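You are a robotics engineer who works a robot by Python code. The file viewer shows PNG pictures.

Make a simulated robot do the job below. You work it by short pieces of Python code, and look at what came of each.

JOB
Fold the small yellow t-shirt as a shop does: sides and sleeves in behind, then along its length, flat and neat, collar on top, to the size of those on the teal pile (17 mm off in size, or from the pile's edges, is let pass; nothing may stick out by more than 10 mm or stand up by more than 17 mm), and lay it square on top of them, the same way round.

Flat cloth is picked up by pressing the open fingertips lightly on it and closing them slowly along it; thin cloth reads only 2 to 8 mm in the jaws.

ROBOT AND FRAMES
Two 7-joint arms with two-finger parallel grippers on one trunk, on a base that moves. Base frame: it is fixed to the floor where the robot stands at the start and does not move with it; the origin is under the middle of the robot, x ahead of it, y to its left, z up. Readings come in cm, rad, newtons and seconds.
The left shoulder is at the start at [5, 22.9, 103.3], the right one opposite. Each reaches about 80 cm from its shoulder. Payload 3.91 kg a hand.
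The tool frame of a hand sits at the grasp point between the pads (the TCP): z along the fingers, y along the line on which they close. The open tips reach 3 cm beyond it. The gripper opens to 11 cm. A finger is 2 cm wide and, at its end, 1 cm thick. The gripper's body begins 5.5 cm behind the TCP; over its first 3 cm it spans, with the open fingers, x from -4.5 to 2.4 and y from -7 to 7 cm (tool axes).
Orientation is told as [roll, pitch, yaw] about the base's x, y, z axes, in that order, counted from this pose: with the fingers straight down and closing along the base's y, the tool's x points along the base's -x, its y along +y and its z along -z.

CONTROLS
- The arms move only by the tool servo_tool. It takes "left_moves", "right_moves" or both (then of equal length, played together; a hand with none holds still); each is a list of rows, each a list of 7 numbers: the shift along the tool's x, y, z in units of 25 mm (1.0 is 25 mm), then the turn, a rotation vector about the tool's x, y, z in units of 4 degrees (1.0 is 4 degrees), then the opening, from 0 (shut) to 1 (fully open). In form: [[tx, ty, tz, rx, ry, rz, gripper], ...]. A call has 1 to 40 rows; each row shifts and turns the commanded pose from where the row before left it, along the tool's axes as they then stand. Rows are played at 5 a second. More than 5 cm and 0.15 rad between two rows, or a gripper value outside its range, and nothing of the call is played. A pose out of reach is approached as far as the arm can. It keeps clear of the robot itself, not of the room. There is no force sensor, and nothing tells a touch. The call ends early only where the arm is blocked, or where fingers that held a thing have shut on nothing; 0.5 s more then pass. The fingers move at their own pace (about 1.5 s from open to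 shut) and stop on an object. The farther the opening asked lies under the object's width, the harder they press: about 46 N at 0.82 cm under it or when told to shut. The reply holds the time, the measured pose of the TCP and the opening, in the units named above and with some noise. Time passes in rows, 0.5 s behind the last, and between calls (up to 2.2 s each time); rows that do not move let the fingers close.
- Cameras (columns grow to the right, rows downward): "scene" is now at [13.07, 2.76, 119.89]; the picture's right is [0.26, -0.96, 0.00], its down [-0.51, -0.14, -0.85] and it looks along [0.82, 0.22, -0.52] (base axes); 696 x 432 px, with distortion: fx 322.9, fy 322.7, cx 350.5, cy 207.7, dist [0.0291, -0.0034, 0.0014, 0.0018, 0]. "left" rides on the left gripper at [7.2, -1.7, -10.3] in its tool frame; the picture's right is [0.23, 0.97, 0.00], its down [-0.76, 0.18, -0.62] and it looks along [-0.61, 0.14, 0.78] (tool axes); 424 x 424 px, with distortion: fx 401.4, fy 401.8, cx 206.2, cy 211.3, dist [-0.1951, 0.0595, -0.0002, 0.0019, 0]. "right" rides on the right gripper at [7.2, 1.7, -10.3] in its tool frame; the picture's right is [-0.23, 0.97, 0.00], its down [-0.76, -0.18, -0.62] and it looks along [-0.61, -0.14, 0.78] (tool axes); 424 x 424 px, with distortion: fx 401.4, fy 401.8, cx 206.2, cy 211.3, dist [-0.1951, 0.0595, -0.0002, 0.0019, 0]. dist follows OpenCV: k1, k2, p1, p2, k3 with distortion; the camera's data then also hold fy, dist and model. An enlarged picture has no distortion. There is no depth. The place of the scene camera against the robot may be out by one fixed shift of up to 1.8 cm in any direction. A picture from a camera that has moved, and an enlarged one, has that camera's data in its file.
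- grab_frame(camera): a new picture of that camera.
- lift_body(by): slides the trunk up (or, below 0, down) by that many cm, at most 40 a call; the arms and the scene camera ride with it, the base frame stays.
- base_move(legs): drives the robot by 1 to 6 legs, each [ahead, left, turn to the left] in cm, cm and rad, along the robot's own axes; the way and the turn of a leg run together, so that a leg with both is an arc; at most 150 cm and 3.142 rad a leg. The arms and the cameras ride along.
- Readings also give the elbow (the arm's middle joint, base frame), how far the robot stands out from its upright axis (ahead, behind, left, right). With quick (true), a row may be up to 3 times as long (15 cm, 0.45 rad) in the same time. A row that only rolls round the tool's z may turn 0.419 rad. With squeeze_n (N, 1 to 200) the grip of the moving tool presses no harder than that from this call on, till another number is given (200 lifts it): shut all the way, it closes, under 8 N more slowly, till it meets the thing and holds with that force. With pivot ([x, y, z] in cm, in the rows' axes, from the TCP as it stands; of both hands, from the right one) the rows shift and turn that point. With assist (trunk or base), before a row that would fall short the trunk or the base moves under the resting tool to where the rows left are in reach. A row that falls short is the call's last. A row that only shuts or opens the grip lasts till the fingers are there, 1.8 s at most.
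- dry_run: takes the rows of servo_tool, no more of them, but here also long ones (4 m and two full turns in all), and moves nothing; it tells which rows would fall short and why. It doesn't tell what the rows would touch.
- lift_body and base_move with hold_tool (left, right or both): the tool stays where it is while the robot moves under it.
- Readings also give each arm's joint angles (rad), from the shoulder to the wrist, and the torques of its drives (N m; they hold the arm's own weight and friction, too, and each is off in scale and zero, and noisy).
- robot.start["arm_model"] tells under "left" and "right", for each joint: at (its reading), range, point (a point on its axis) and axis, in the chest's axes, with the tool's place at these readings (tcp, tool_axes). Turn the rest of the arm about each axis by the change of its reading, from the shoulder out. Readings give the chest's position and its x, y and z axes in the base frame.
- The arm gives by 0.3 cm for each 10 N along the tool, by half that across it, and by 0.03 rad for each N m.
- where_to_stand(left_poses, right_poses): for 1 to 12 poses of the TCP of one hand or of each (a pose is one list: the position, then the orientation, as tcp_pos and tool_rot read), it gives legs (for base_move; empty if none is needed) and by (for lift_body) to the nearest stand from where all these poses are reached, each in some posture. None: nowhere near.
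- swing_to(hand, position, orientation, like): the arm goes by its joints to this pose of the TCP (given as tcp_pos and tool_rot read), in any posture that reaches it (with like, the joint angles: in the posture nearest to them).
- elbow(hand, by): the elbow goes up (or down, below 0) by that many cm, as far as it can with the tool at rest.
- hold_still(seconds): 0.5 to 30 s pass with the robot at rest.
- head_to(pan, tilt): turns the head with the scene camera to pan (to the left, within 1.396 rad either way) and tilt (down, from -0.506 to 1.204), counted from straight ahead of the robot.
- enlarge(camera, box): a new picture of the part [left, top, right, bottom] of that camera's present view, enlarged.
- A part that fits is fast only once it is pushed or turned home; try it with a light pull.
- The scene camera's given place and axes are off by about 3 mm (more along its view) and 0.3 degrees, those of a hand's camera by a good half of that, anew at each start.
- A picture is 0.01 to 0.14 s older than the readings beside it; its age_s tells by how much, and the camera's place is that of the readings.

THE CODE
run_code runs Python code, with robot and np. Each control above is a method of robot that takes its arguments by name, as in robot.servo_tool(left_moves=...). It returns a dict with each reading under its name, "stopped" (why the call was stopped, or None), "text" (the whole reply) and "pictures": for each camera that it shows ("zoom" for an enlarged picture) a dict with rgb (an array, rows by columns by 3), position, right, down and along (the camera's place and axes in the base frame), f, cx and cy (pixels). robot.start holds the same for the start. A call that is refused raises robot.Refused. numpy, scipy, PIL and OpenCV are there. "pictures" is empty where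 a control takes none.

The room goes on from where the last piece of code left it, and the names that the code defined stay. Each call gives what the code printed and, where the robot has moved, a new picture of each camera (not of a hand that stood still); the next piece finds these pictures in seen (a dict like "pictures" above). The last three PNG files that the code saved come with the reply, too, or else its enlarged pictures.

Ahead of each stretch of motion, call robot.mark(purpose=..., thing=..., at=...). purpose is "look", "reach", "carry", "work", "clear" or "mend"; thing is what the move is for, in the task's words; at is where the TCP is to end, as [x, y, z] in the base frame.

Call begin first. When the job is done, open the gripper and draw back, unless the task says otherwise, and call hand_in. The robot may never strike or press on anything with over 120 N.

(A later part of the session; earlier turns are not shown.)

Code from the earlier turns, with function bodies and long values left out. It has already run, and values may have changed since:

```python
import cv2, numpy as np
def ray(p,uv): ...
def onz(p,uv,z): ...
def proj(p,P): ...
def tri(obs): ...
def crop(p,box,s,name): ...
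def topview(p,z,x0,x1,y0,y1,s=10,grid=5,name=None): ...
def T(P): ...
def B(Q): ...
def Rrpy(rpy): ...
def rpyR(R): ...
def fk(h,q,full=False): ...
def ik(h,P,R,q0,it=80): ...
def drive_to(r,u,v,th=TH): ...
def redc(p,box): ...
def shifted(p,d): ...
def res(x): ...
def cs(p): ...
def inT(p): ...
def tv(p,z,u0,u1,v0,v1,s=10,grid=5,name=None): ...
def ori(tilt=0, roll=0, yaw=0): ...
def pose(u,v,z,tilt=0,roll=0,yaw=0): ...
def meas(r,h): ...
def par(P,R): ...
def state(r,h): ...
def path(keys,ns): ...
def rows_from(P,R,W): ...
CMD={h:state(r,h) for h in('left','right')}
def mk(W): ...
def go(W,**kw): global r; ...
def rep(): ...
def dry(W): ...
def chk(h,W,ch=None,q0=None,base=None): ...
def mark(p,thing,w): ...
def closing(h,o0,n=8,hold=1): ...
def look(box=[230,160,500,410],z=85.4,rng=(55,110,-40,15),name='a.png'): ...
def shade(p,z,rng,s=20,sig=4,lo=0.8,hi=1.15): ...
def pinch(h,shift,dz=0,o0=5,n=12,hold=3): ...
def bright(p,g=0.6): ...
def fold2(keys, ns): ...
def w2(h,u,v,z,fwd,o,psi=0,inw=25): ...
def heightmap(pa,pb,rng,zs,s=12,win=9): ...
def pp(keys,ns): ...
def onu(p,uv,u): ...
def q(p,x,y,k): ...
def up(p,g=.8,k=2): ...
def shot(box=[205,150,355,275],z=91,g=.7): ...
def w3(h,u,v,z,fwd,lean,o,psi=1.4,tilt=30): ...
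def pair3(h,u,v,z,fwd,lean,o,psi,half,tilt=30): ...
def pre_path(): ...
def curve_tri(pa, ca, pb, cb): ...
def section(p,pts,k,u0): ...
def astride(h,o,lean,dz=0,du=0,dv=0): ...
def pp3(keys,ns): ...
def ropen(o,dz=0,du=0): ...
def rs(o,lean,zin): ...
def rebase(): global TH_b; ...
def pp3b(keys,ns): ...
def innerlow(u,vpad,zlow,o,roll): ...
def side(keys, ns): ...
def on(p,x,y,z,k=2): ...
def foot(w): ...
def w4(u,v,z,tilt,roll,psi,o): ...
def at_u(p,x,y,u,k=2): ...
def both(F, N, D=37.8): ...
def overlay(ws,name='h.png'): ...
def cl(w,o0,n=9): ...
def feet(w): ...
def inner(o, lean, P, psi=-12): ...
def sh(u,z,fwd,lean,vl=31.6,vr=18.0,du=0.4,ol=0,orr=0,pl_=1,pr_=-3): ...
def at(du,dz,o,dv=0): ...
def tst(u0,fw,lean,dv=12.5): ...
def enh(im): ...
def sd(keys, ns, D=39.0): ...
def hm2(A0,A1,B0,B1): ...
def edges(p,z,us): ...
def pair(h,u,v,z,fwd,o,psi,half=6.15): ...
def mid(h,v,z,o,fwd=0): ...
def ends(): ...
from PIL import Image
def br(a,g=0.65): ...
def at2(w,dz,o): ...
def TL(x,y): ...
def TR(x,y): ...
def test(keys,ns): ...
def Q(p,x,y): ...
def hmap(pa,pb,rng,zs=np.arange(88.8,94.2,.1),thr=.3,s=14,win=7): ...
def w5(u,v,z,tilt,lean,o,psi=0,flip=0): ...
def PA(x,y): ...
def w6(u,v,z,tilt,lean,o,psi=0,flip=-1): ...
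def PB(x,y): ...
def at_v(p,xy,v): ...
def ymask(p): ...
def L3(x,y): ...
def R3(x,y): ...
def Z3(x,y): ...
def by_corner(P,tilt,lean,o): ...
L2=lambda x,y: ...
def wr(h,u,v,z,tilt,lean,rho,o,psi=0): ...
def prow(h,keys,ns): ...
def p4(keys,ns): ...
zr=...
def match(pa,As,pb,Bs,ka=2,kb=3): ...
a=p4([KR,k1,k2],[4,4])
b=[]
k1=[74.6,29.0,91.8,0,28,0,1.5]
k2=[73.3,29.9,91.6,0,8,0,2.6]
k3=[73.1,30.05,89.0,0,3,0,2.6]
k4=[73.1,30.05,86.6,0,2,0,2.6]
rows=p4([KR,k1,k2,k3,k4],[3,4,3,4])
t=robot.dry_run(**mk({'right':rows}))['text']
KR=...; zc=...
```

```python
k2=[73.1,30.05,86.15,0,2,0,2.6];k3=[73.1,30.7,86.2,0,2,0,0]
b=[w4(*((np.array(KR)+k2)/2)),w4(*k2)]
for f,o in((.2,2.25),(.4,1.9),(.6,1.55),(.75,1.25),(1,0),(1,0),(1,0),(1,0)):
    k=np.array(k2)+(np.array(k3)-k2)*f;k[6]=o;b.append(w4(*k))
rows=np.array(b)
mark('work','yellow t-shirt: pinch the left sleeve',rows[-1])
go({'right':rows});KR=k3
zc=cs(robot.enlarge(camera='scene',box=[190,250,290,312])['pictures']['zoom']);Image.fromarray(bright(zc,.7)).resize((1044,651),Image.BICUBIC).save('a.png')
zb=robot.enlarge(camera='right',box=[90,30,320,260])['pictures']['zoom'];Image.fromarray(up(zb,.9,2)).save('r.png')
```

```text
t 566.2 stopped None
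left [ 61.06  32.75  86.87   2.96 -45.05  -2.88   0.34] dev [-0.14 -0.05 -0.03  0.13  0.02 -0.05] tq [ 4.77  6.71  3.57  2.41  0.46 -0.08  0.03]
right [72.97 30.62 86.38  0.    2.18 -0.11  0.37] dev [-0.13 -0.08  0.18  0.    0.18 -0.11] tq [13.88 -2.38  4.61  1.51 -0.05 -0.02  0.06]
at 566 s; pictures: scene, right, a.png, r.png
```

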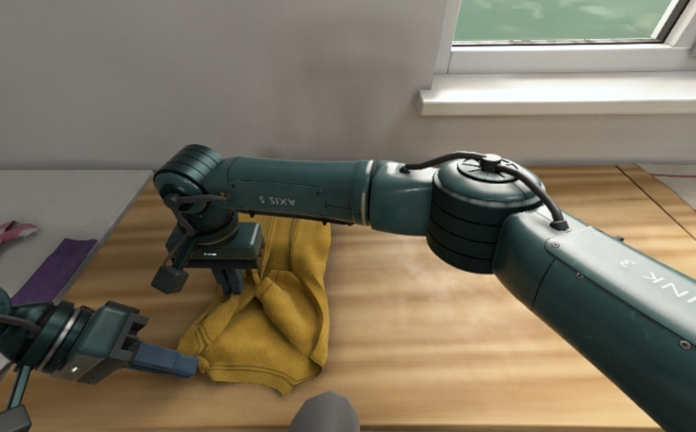

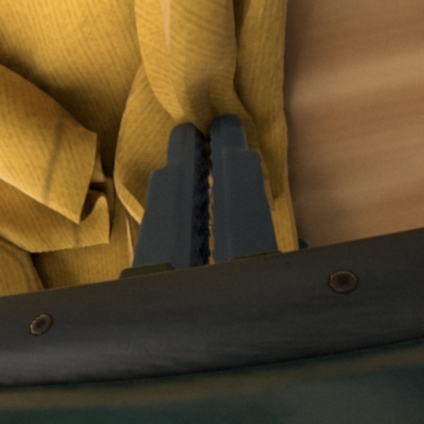

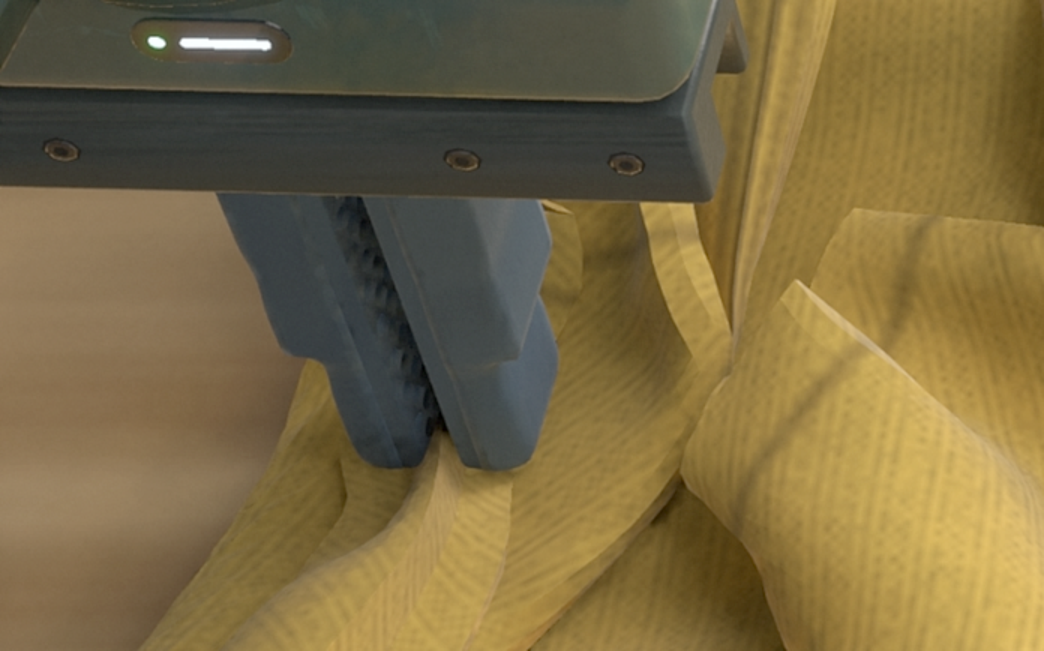

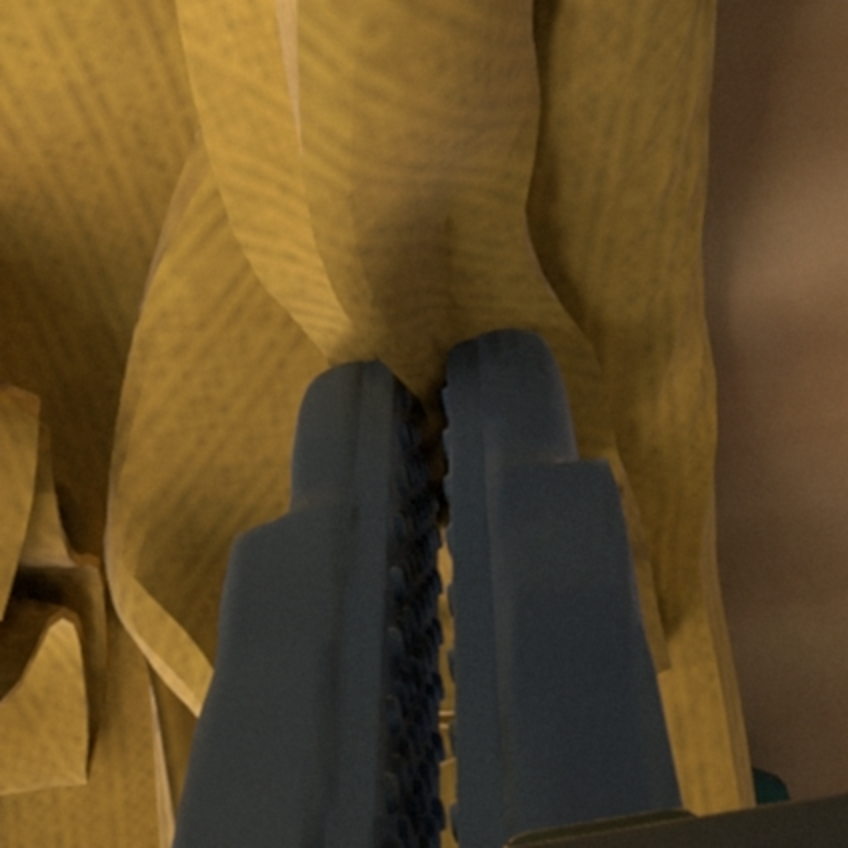

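```python
kr0=np.array(KR,float);kr1=[73.1,30.4,86.7,0,2,0,2.2]
aR=[w4(*np.r_[(kr0+(np.array(kr1)-kr0)*f)[:6],o]) for f,o in((.3,1.0),(.65,1.6),(1,2.2),(1,2.2))]
kRE=[72.5,19.5,95.0,4,30,0,3.0]
WR=np.vstack([aR,p4([kr1,[73.1,30.0,91,0,4,0,2.4],[73,25,95,2,18,0,2.8],kRE],[3,4,4])]);WR=np.vstack([WR,np.tile(WR[-1],(7,1))])
kl0=np.array([61.2,32.8,86.9,4,-45,0,0]);kl1=[61.2,32.25,87.45,4,-45,0,2.0]
aL=[w4(*np.r_[(kl0+(np.array(kl1)-kl0)*f)[:6],o]) for f,o in((.3,1.0),(.65,1.5),(1,2.0),(1,2.0))]
kLE=[73.3,32.0,93.5,0,-12,0,2.6]
WL=np.vstack([aL,p4([kl1,[60.6,35.6,88.1,4,-45,0,2.4],[62.5,37.5,93,3,-38,0,2.6],[68.5,36,96,2,-25,0,2.6],kLE],[4,4,5,5])])
W={'left':WL,'right':WR};print(len(WL),len(WR))
t=robot.dry_run(**mk(W))['text'];print(t)
if 'every row' in t:
    mark('reach','yellow t-shirt: cuffs of both sleeves',WL[-1])
    go(W);KR=kRE;KL=kLE
    S2=cs(robot.enlarge(camera='scene',box=[160,225,370,395])['pictures']['zoom'])
    Image.fromarray(bright(S2,.6)).resize((1392,868),Image.BICUBIC).save('a.png')
    zr=robot.grab_frame(camera='right')['pictures']['right'];Image.fromarray(up(zr,.8,3)[:900]).save('r.png')
    zl=robot.grab_frame(camera='left')['pictures']['left'];Image.fromarray(up(zl,.8,3)[:900]).save('l.png')
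```

```text
22 22
every row is in reach
t 571.0 stopped None
left [ 73.18  31.94  93.48  -0.12 -12.03   0.26   2.62] dev [-0.12 -0.06 -0.02 -0.12 -0.03  0.26] tq [11.06  2.21  4.99  1.06  0.17  0.    0.07]
right [72.33 19.48 95.12  4.11 29.89 -0.14  3.09] dev [-0.17 -0.02  0.12  0.11 -0.11 -0.14] tq [13.19 -0.72  5.98  1.77 -0.03 -0.5   0.05]
at 571 s; pictures: scene, right, left, a.png, r.png, l.png
```

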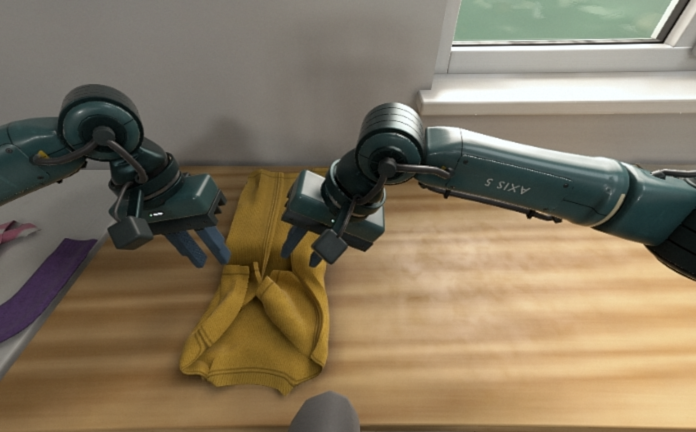

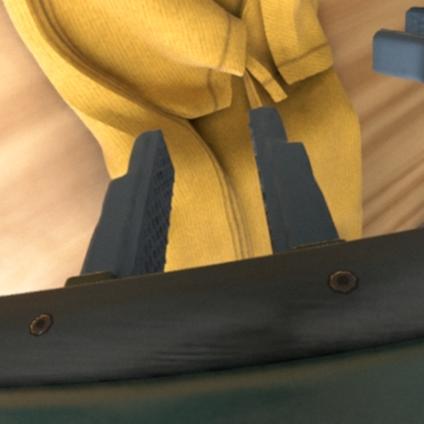

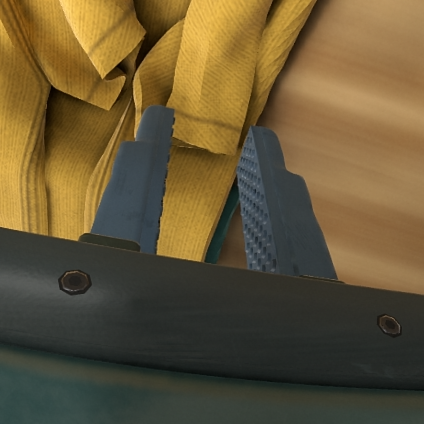

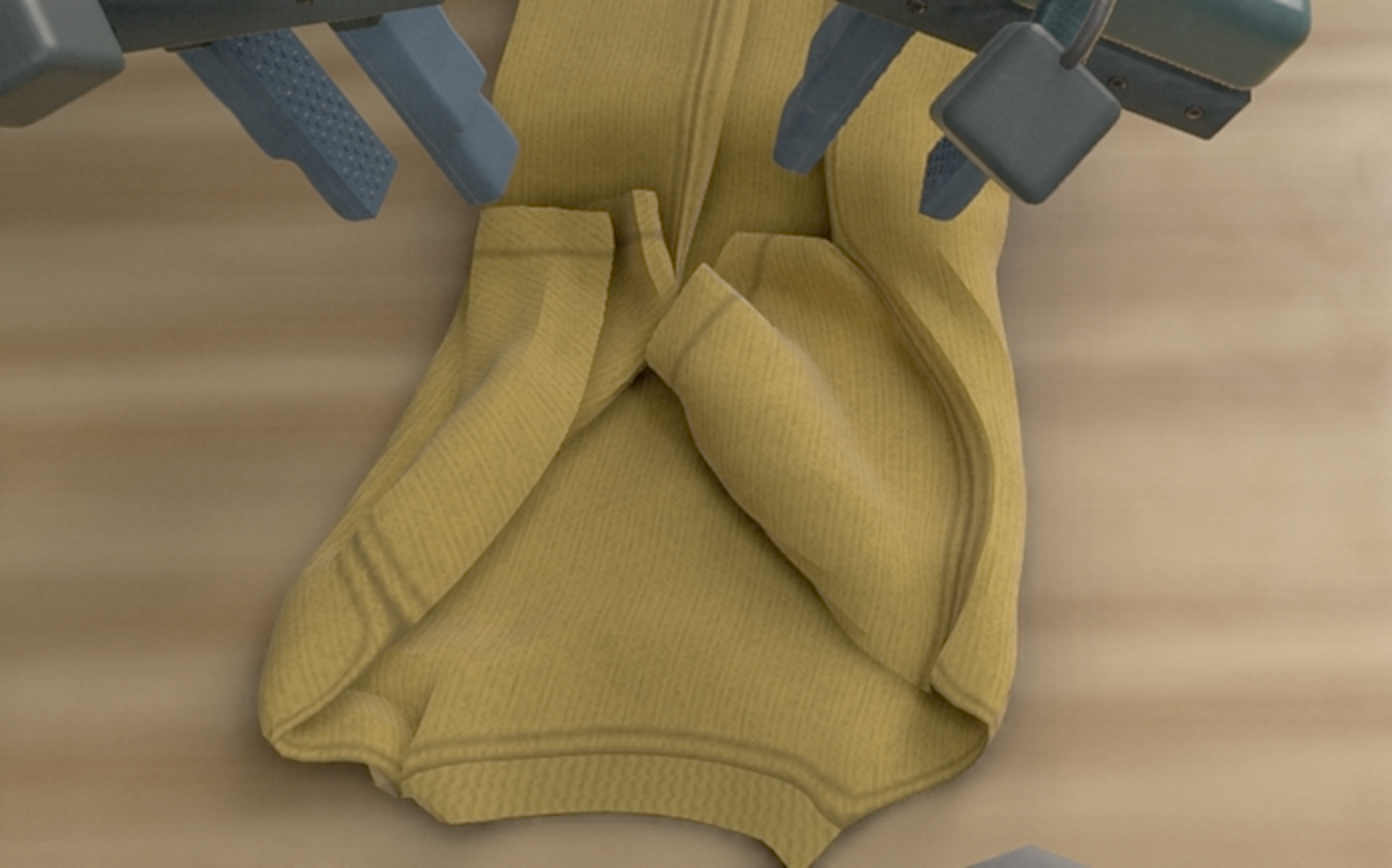

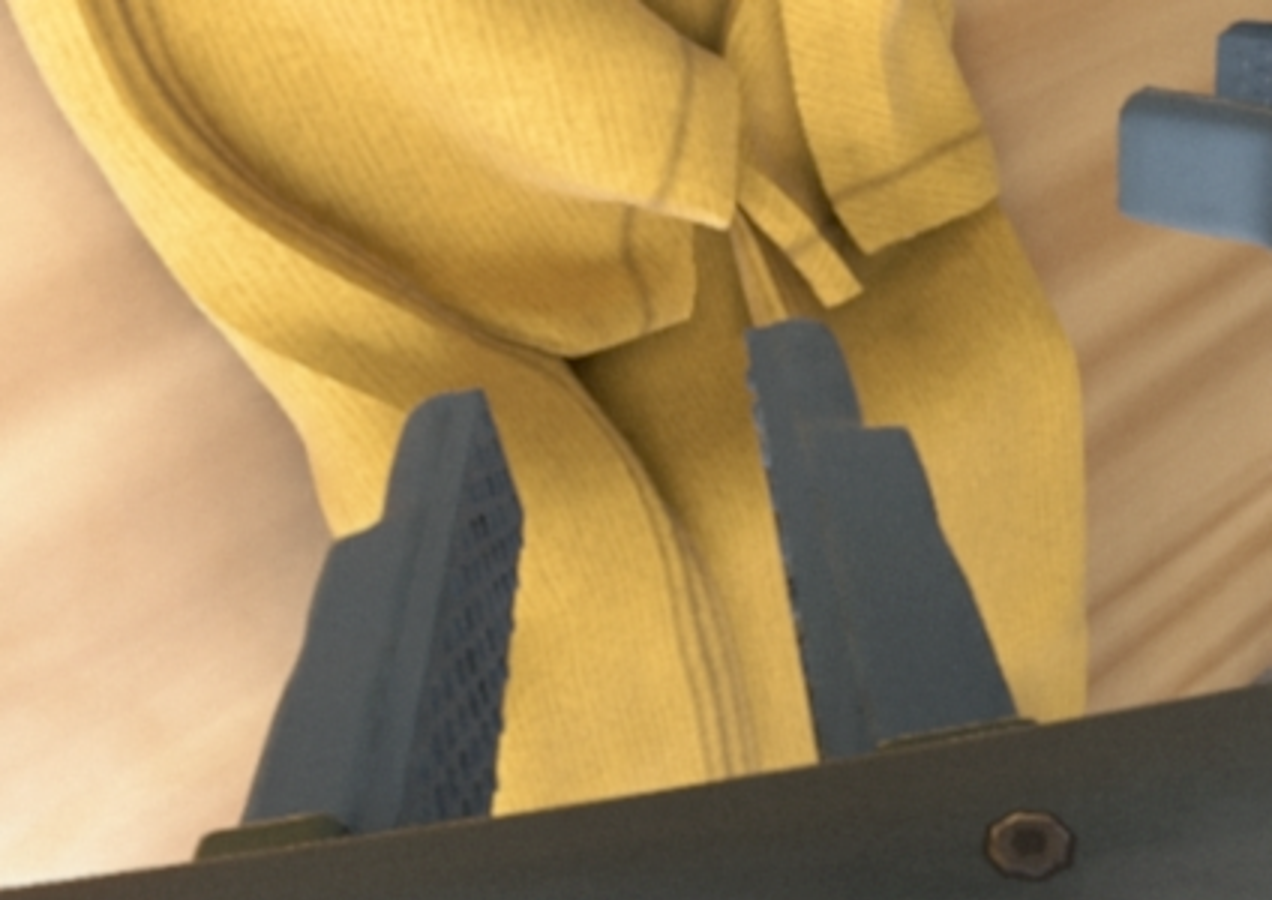

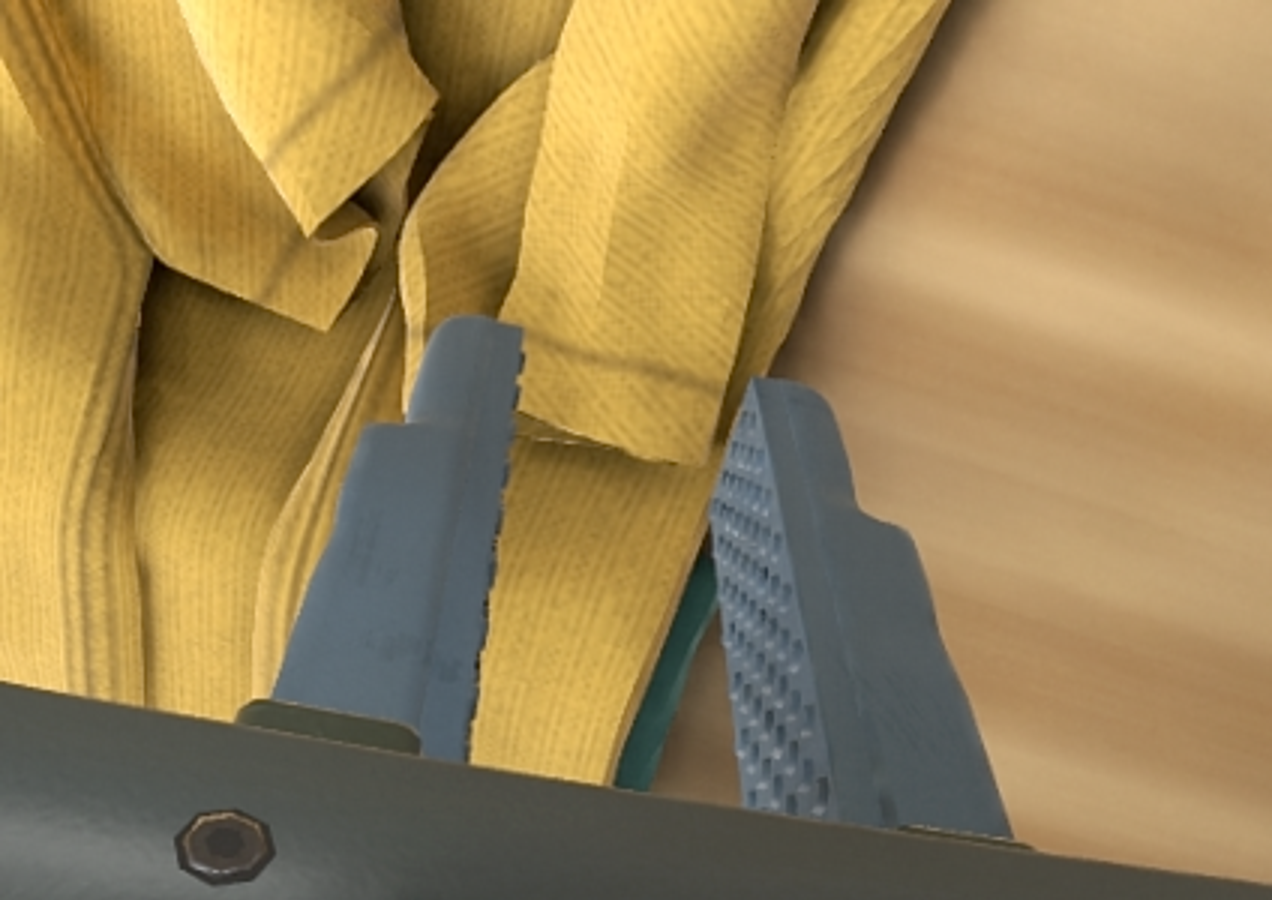

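```python
F=[('L cuff top corner',[Q(S2,609,213),R3(865,254)]),('L stitch edge',[Q(S2,612,249),R3(835,198),L3(500,325)]),('L edge u72',[Q(S2,600,335),R3(800,85),L3(535,185)]),('L cuff fold',[Q(S2,481,209),R3(998,197),L3(707,465)]),
('R cuff ridge',[Q(S2,704,263),R3(728,228),L3(308,236)]),('R cuff near',[Q(S2,647,357),R3(736,72),L3(438,98)]),('R stitch near',[Q(S2,668,380),R3(688,40),L3(400,25)]),('R stitch ridge',[Q(S2,740,297),R3(660,205),L3(262,162)]),('R low corner',[Q(S2,736,234),R3(690,317),L3(328,330)])]
for n,obs in F:
    X,e=tri(obs);print(n,np.round(T(X),1),np.round(e,1))
zb=robot.enlarge(camera='left',box=[70,0,180,110])['pictures']['zoom'];Image.fromarray(up(zb,.9,2)).save('l.png')
zc=cs(robot.enlarge(camera='scene',box=[240,255,335,375])['pictures']['zoom']);Image.fromarray(bright(zc,.7)).resize((1392,868),Image.BICUBIC).save('a.png')
Image.fromarray(tv(S2,87.5,56,82,12,38,36,1)).save('b.png')
```

```text
L cuff top corner [76.4 29.3 87.7] [1.4 1.4]
L stitch edge [74.9 28.9 87.6] [3.2 2.4 1.1]
L edge u72 [72.5 28.9 86.9] [0.8 0.6 0.2]
L cuff fold [76.3 33.2 88. ] [3.4 2.  3. ]
R cuff ridge [73.8 25.6 88.6] [2.  1.7 0.7]
R cuff near [71.4 27.1 87.4] [1.2 2.  1.7]
R stitch near [70.5 26.2 87.5] [2.2 2.8 3.5]
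R stitch ridge [73.  24.5 88.2] [1.2 1.4 0.9]
R low corner [76.4 25.4 86.7] [1.3 1.2 0.5]
at 571 s; pictures: l.png, a.png, b.png
```

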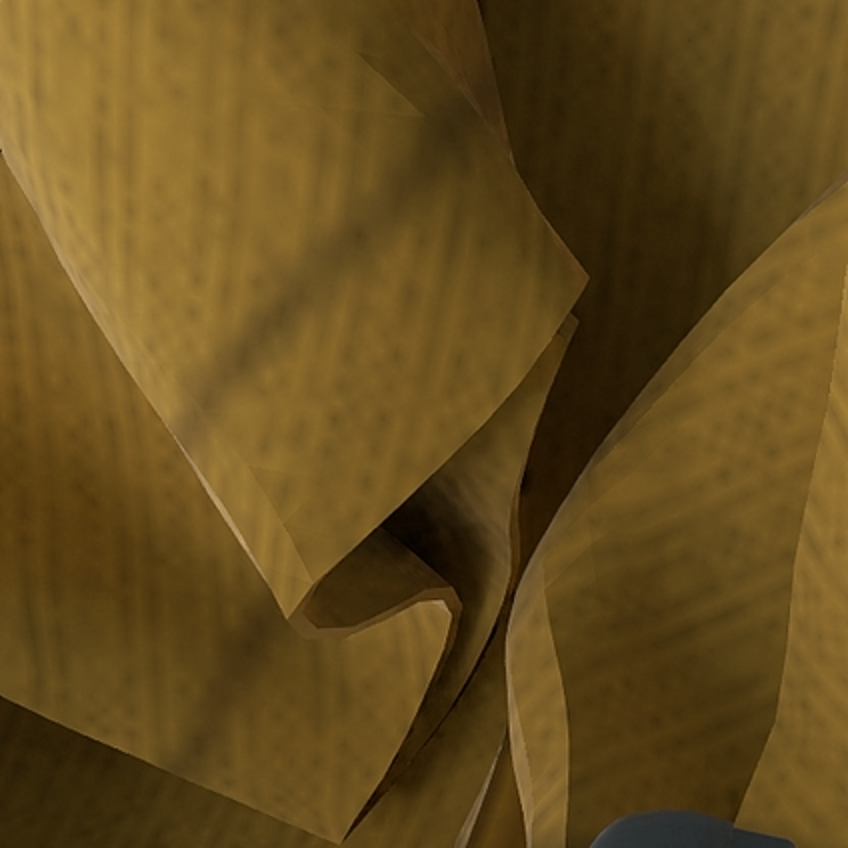

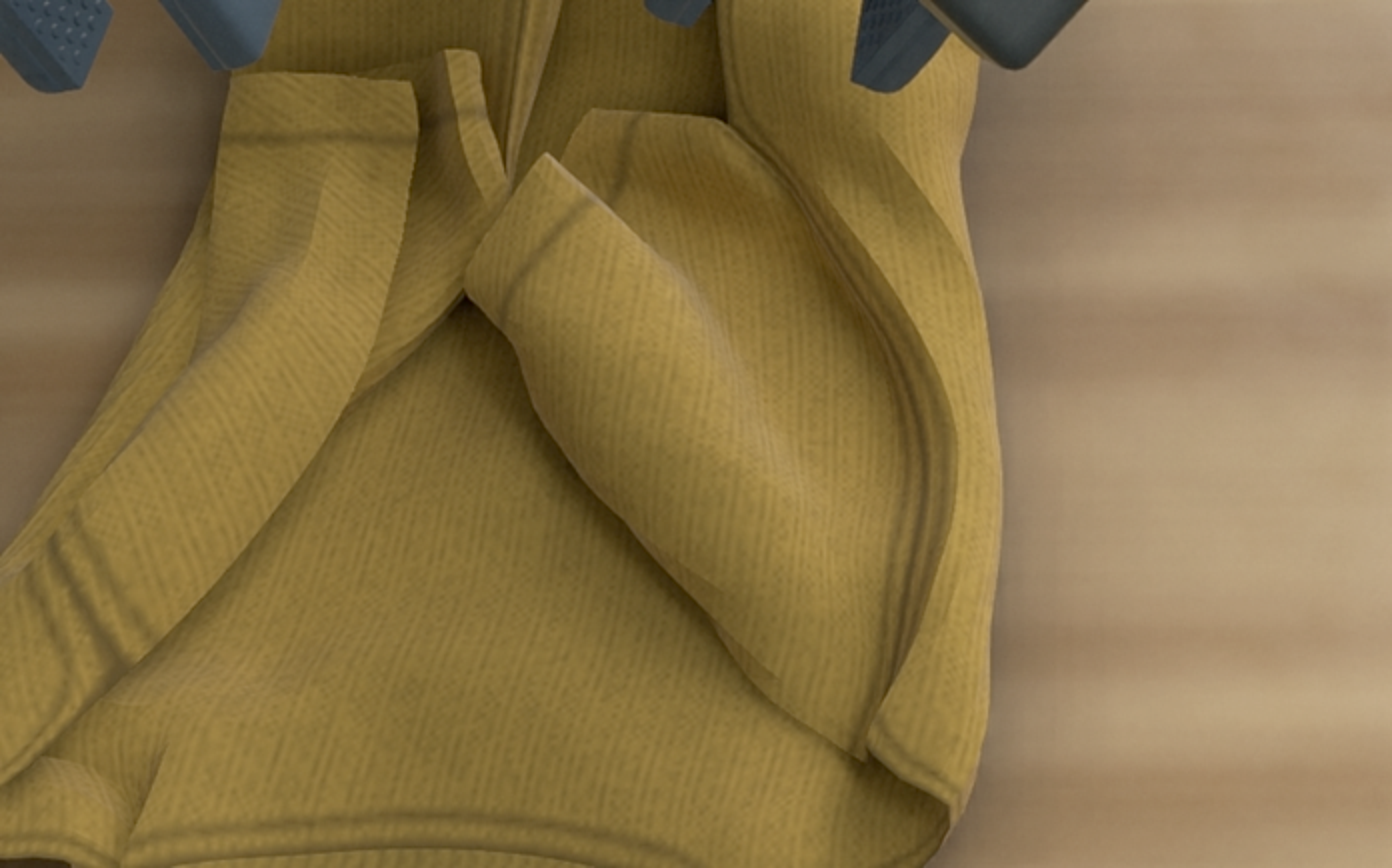

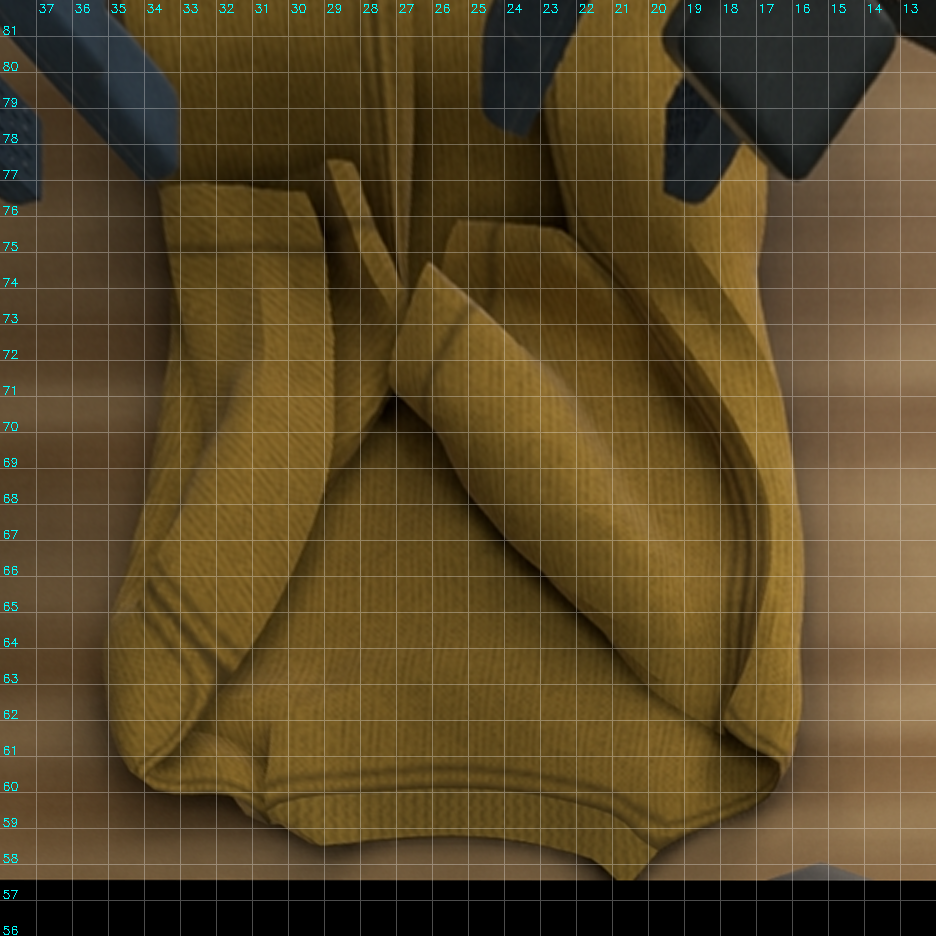

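```python
k1=[73.6,31.0,89.3,0,-3,0,2.6];k2=[73.6,30.95,86.2,0,-1,0,2.6];k3=[73.6,31.55,86.25,0,-1,0,0]
a=p4([KL,k1,k2],[4,5])
def shut(k2,k3,os=(2.25,1.9,1.55,1.25),nh=4):
    b=[];k2=np.array(k2,float);k3=np.array(k3,float)
    for o in os:
        k=k2+(k3-k2)*(1-o/k2[6])/(1-0.3/k2[6]);k[6]=o;b.append(w4(*k))
    return np.array(b+[w4(*k3)]*nh)
rows=np.vstack([a,w4(*k2),shut(k2,k3)])
t=robot.dry_run(**mk({'left':rows}))['text'];print(t)
if 'every row' in t:
    mark('reach','yellow t-shirt: cuff of the left sleeve',rows[-1])
    go({'left':rows});KL=k3
    zc=cs(robot.enlarge(camera='scene',box=[190,250,290,312])['pictures']['zoom']);Image.fromarray(bright(zc,.7)).resize((1044,651),Image.BICUBIC).save('a.png')
    zb=robot.enlarge(camera='right',box=[200,0,400,150])['pictures']['zoom'];Image.fromarray(up(zb,.9,2)).save('r.png')
```

```text
every row is in reach
t 575.8 stopped None
left [73.46 31.55 86.29 -0.17 -0.69  0.17  0.34] dev [-0.14  0.    0.04 -0.17  0.31  0.17] tq [11.45  1.52  4.61  1.61  0.02  0.15  0.07]
right [72.32 19.47 95.12  4.11 29.89 -0.14  3.09] dev [-0.18 -0.03  0.12  0.11 -0.11 -0.14] tq [13.32 -1.17  5.94  1.69 -0.02 -0.47  0.06]
at 576 s; pictures: scene, left, a.png, r.png
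```

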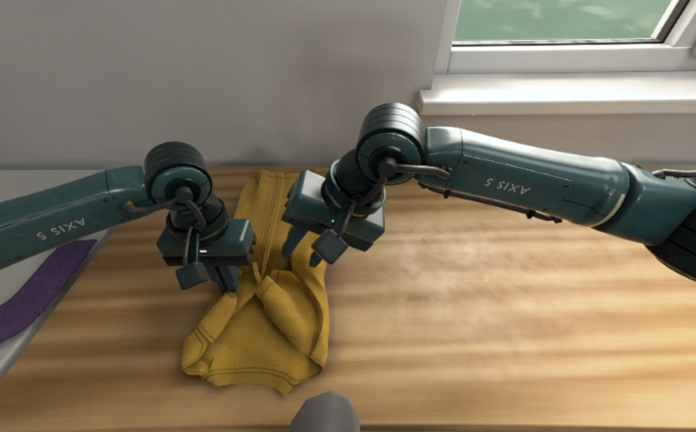

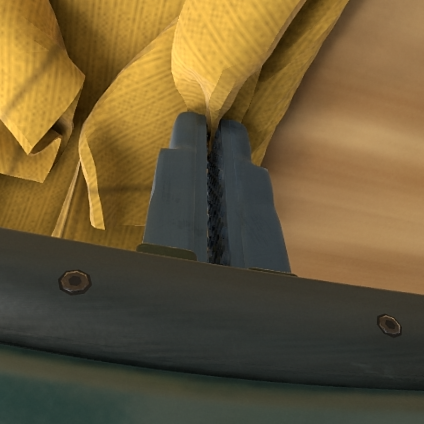

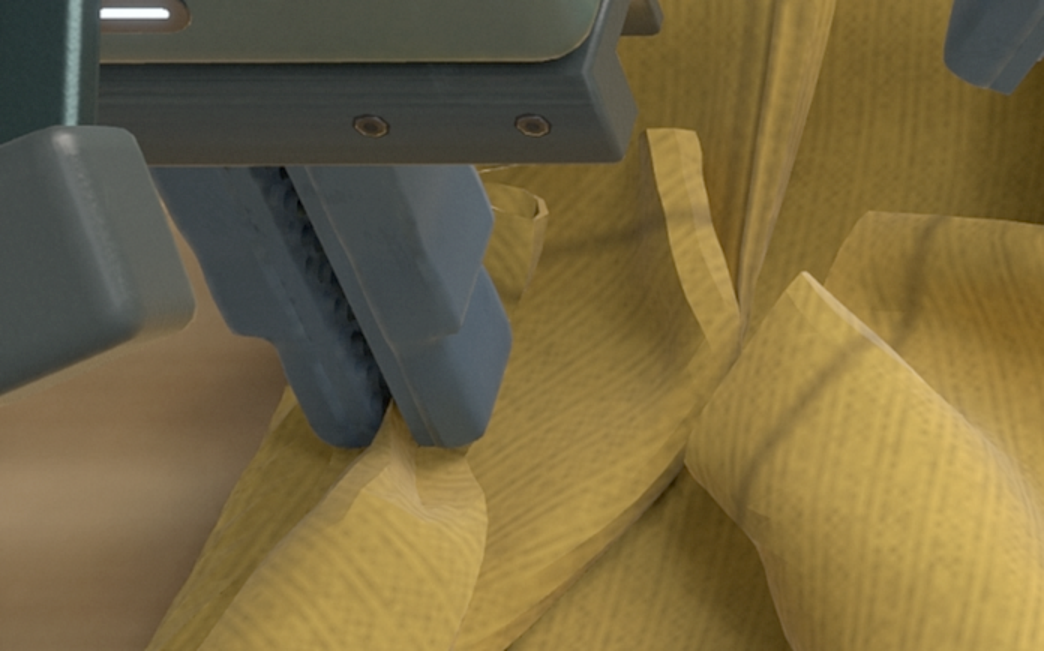

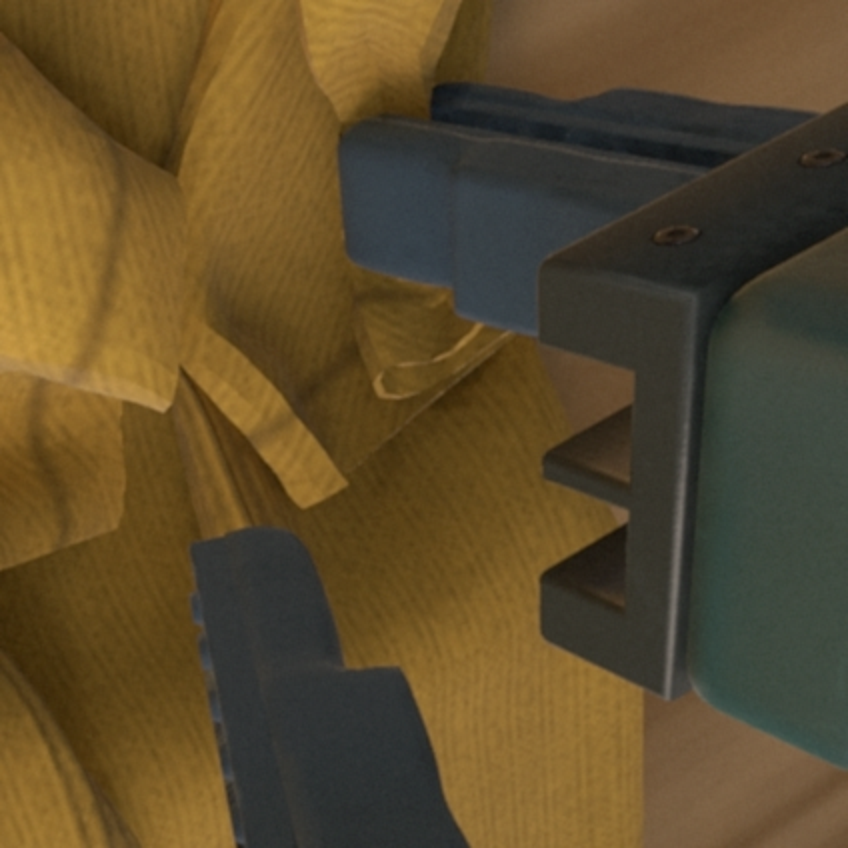

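```python
kLE=[72.0,35.2,94.6,0,-35,0,0]
WL=p4([KL,[73.3,31.9,89.5,0,-8,0,0],[72.6,33.3,93,0,-22,0,0],kLE],[4,4,5])
kRE=[71.1,23.6,92.0,0,10,42,2.6]
WR=np.vstack([np.tile(CMD['right'],(4,1)),p4([KR,kRE],[9])])
W={'left':WL,'right':WR}
t=robot.dry_run(**mk(W))['text'];print(t)
if 'every row' in t:
    mark('reach','yellow t-shirt: cuff of the right sleeve',WR[-1])
    go(W);KR=kRE;KL=kLE
    S2=cs(robot.enlarge(camera='scene',box=[160,225,370,395])['pictures']['zoom'])
    Image.fromarray(bright(S2,.6)).resize((1392,868),Image.BICUBIC).save('a.png')
    zr=robot.grab_frame(camera='right')['pictures']['right'];Image.fromarray(up(zr,.8,3)[:900]).save('r.png')
    zl=robot.grab_frame(camera='left')['pictures']['left'];Image.fromarray(up(zl,.8,3)[:900]).save('l.png')
```

```text
every row is in reach
t 578.8 stopped None
left [ 71.81  35.19  94.61   0.29 -34.78   0.22   0.31] dev [-0.19 -0.01  0.01  0.29  0.22  0.22] tq [ 8.59  4.7   5.28  1.37  0.54 -0.2   0.01]
right [70.95 23.5  92.11 -6.74  7.52 41.61  2.48] dev [-0.15 -0.1   0.11 -0.06  0.06  0.05] tq [14.57 -0.97  5.82  1.69  0.1  -0.17  0.12]
at 579 s; pictures: scene, right, left, a.png, r.png, l.png
```

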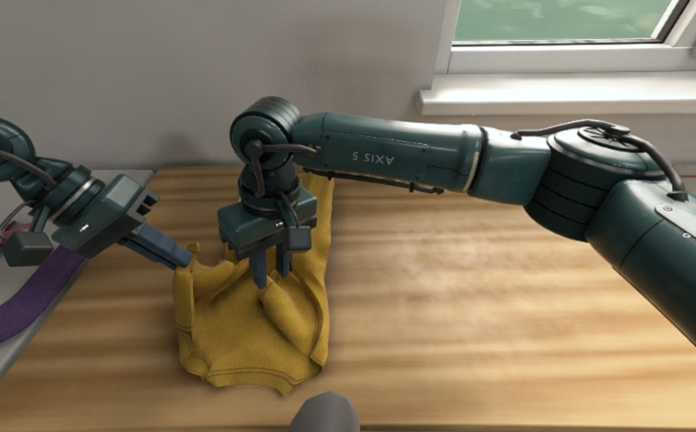

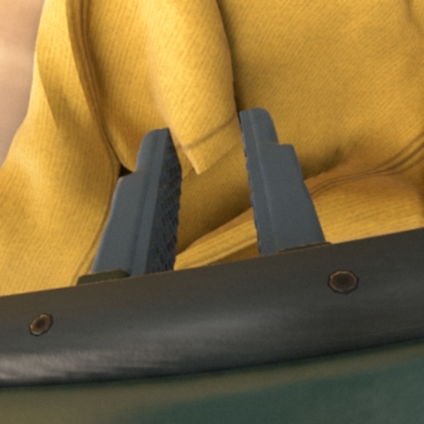

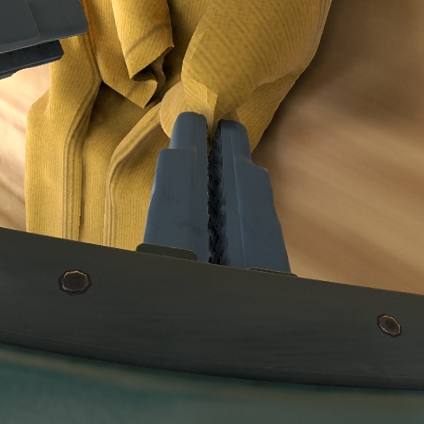

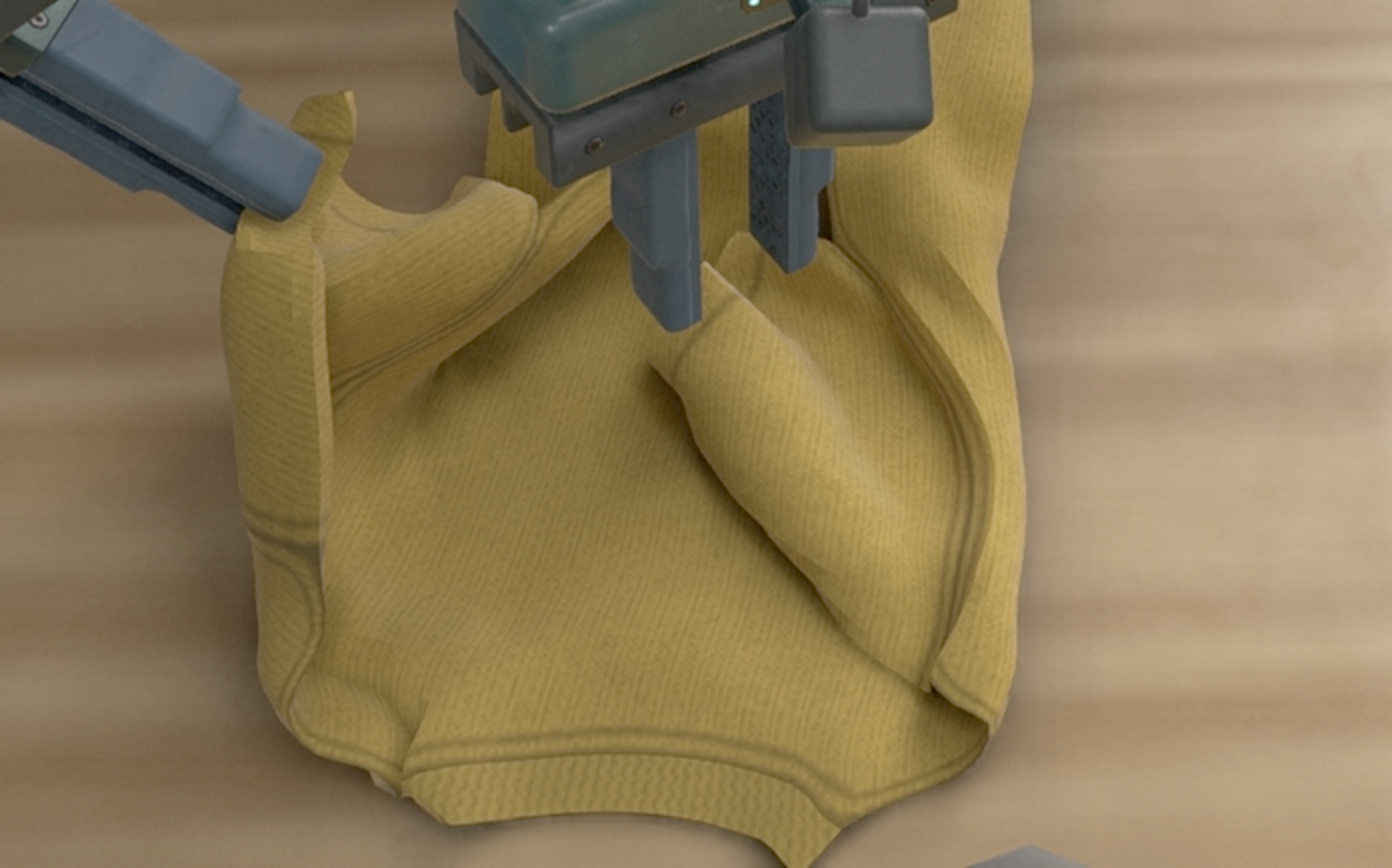

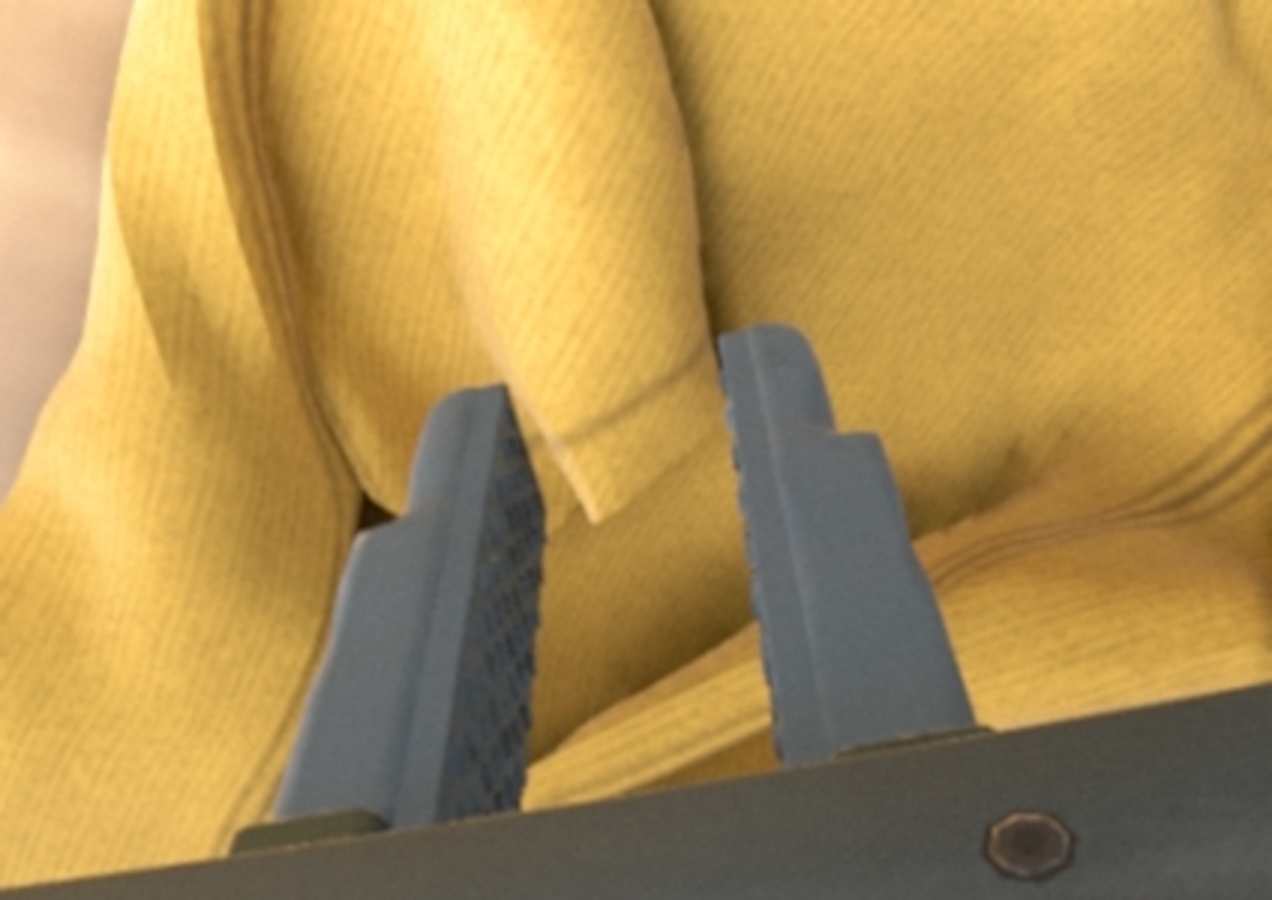

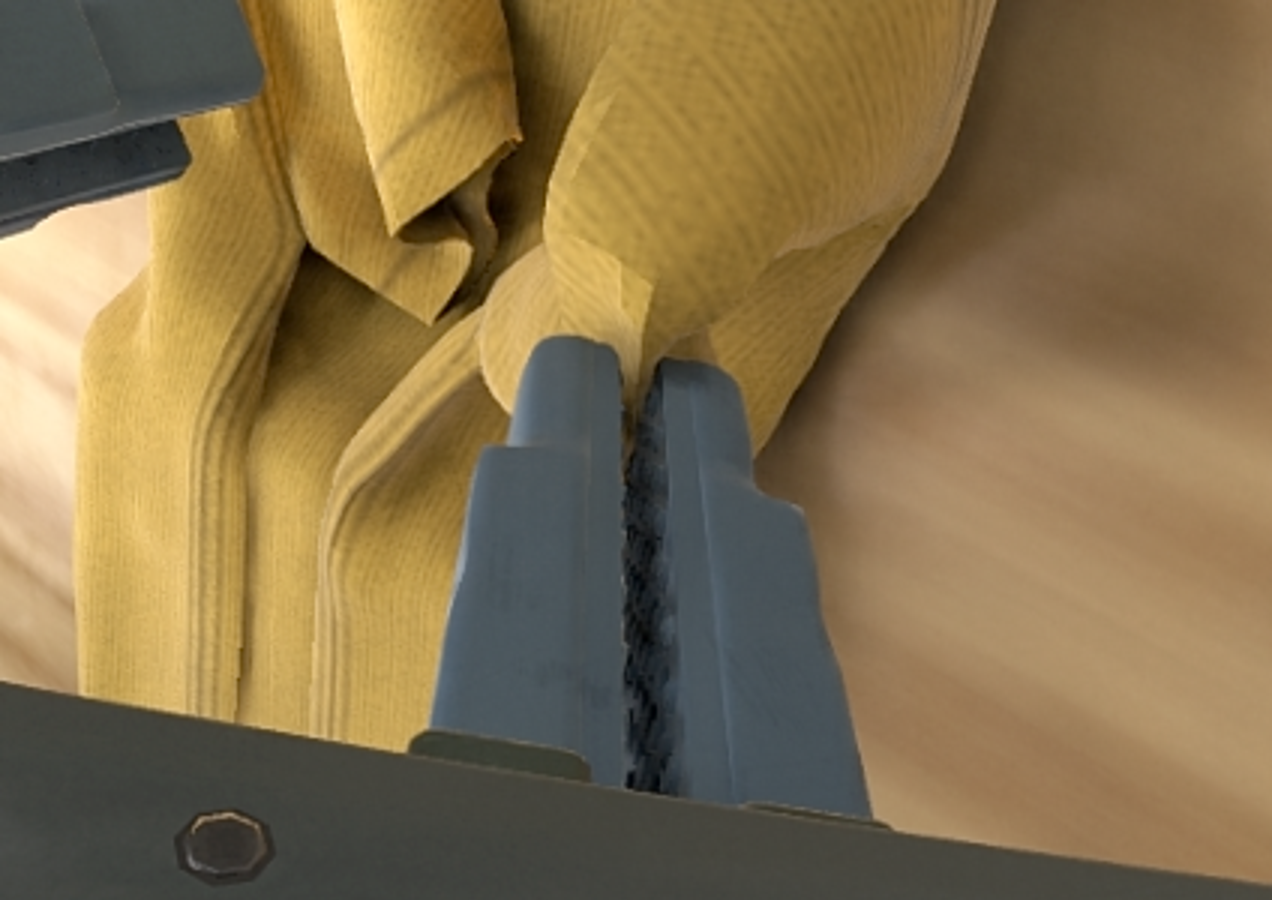

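```python
k1=[70.9,24.6,88.8,0,3,45,2.6];k2=[70.9,24.7,85.55,0,1,45,2.6];k3=[70.55,25.05,85.6,0,1,45,0]
rows=np.vstack([p4([KR,k1,k2],[4,5]),w4(*k2),shut(k2,k3)])
t=robot.dry_run(**mk({'right':rows}))['text'];print(t)
if 'every row' in t:
    mark('reach','yellow t-shirt: cuff of the right sleeve',rows[-1])
    go({'right':rows});KR=k3
    zc=cs(robot.enlarge(camera='scene',box=[215,265,340,345])['pictures']['zoom']);Image.fromarray(bright(zc,.7)).resize((1044,651),Image.BICUBIC).save('a.png')
    zb=robot.enlarge(camera='right',box=[80,0,340,260])['pictures']['zoom'];Image.fromarray(up(zb,.9,2)).save('r.png')
```

```text
every row is in reach
t 583.3 stopped None
left [ 71.81  35.17  94.61   0.22 -34.78   0.12   0.31] dev [-0.19 -0.03  0.01  0.22  0.22  0.12] tq [ 8.75  4.61  5.42  1.21  0.54 -0.18  0.05]
right [70.47 24.98 85.76 -0.4   0.57 44.98  0.34] dev [-0.08 -0.07  0.16  0.3  -0.14 -0.02] tq [13.71 -2.67  5.25  1.23  0.03 -0.01  0.06]
at 583 s; pictures: scene, right, a.png, r.png
```

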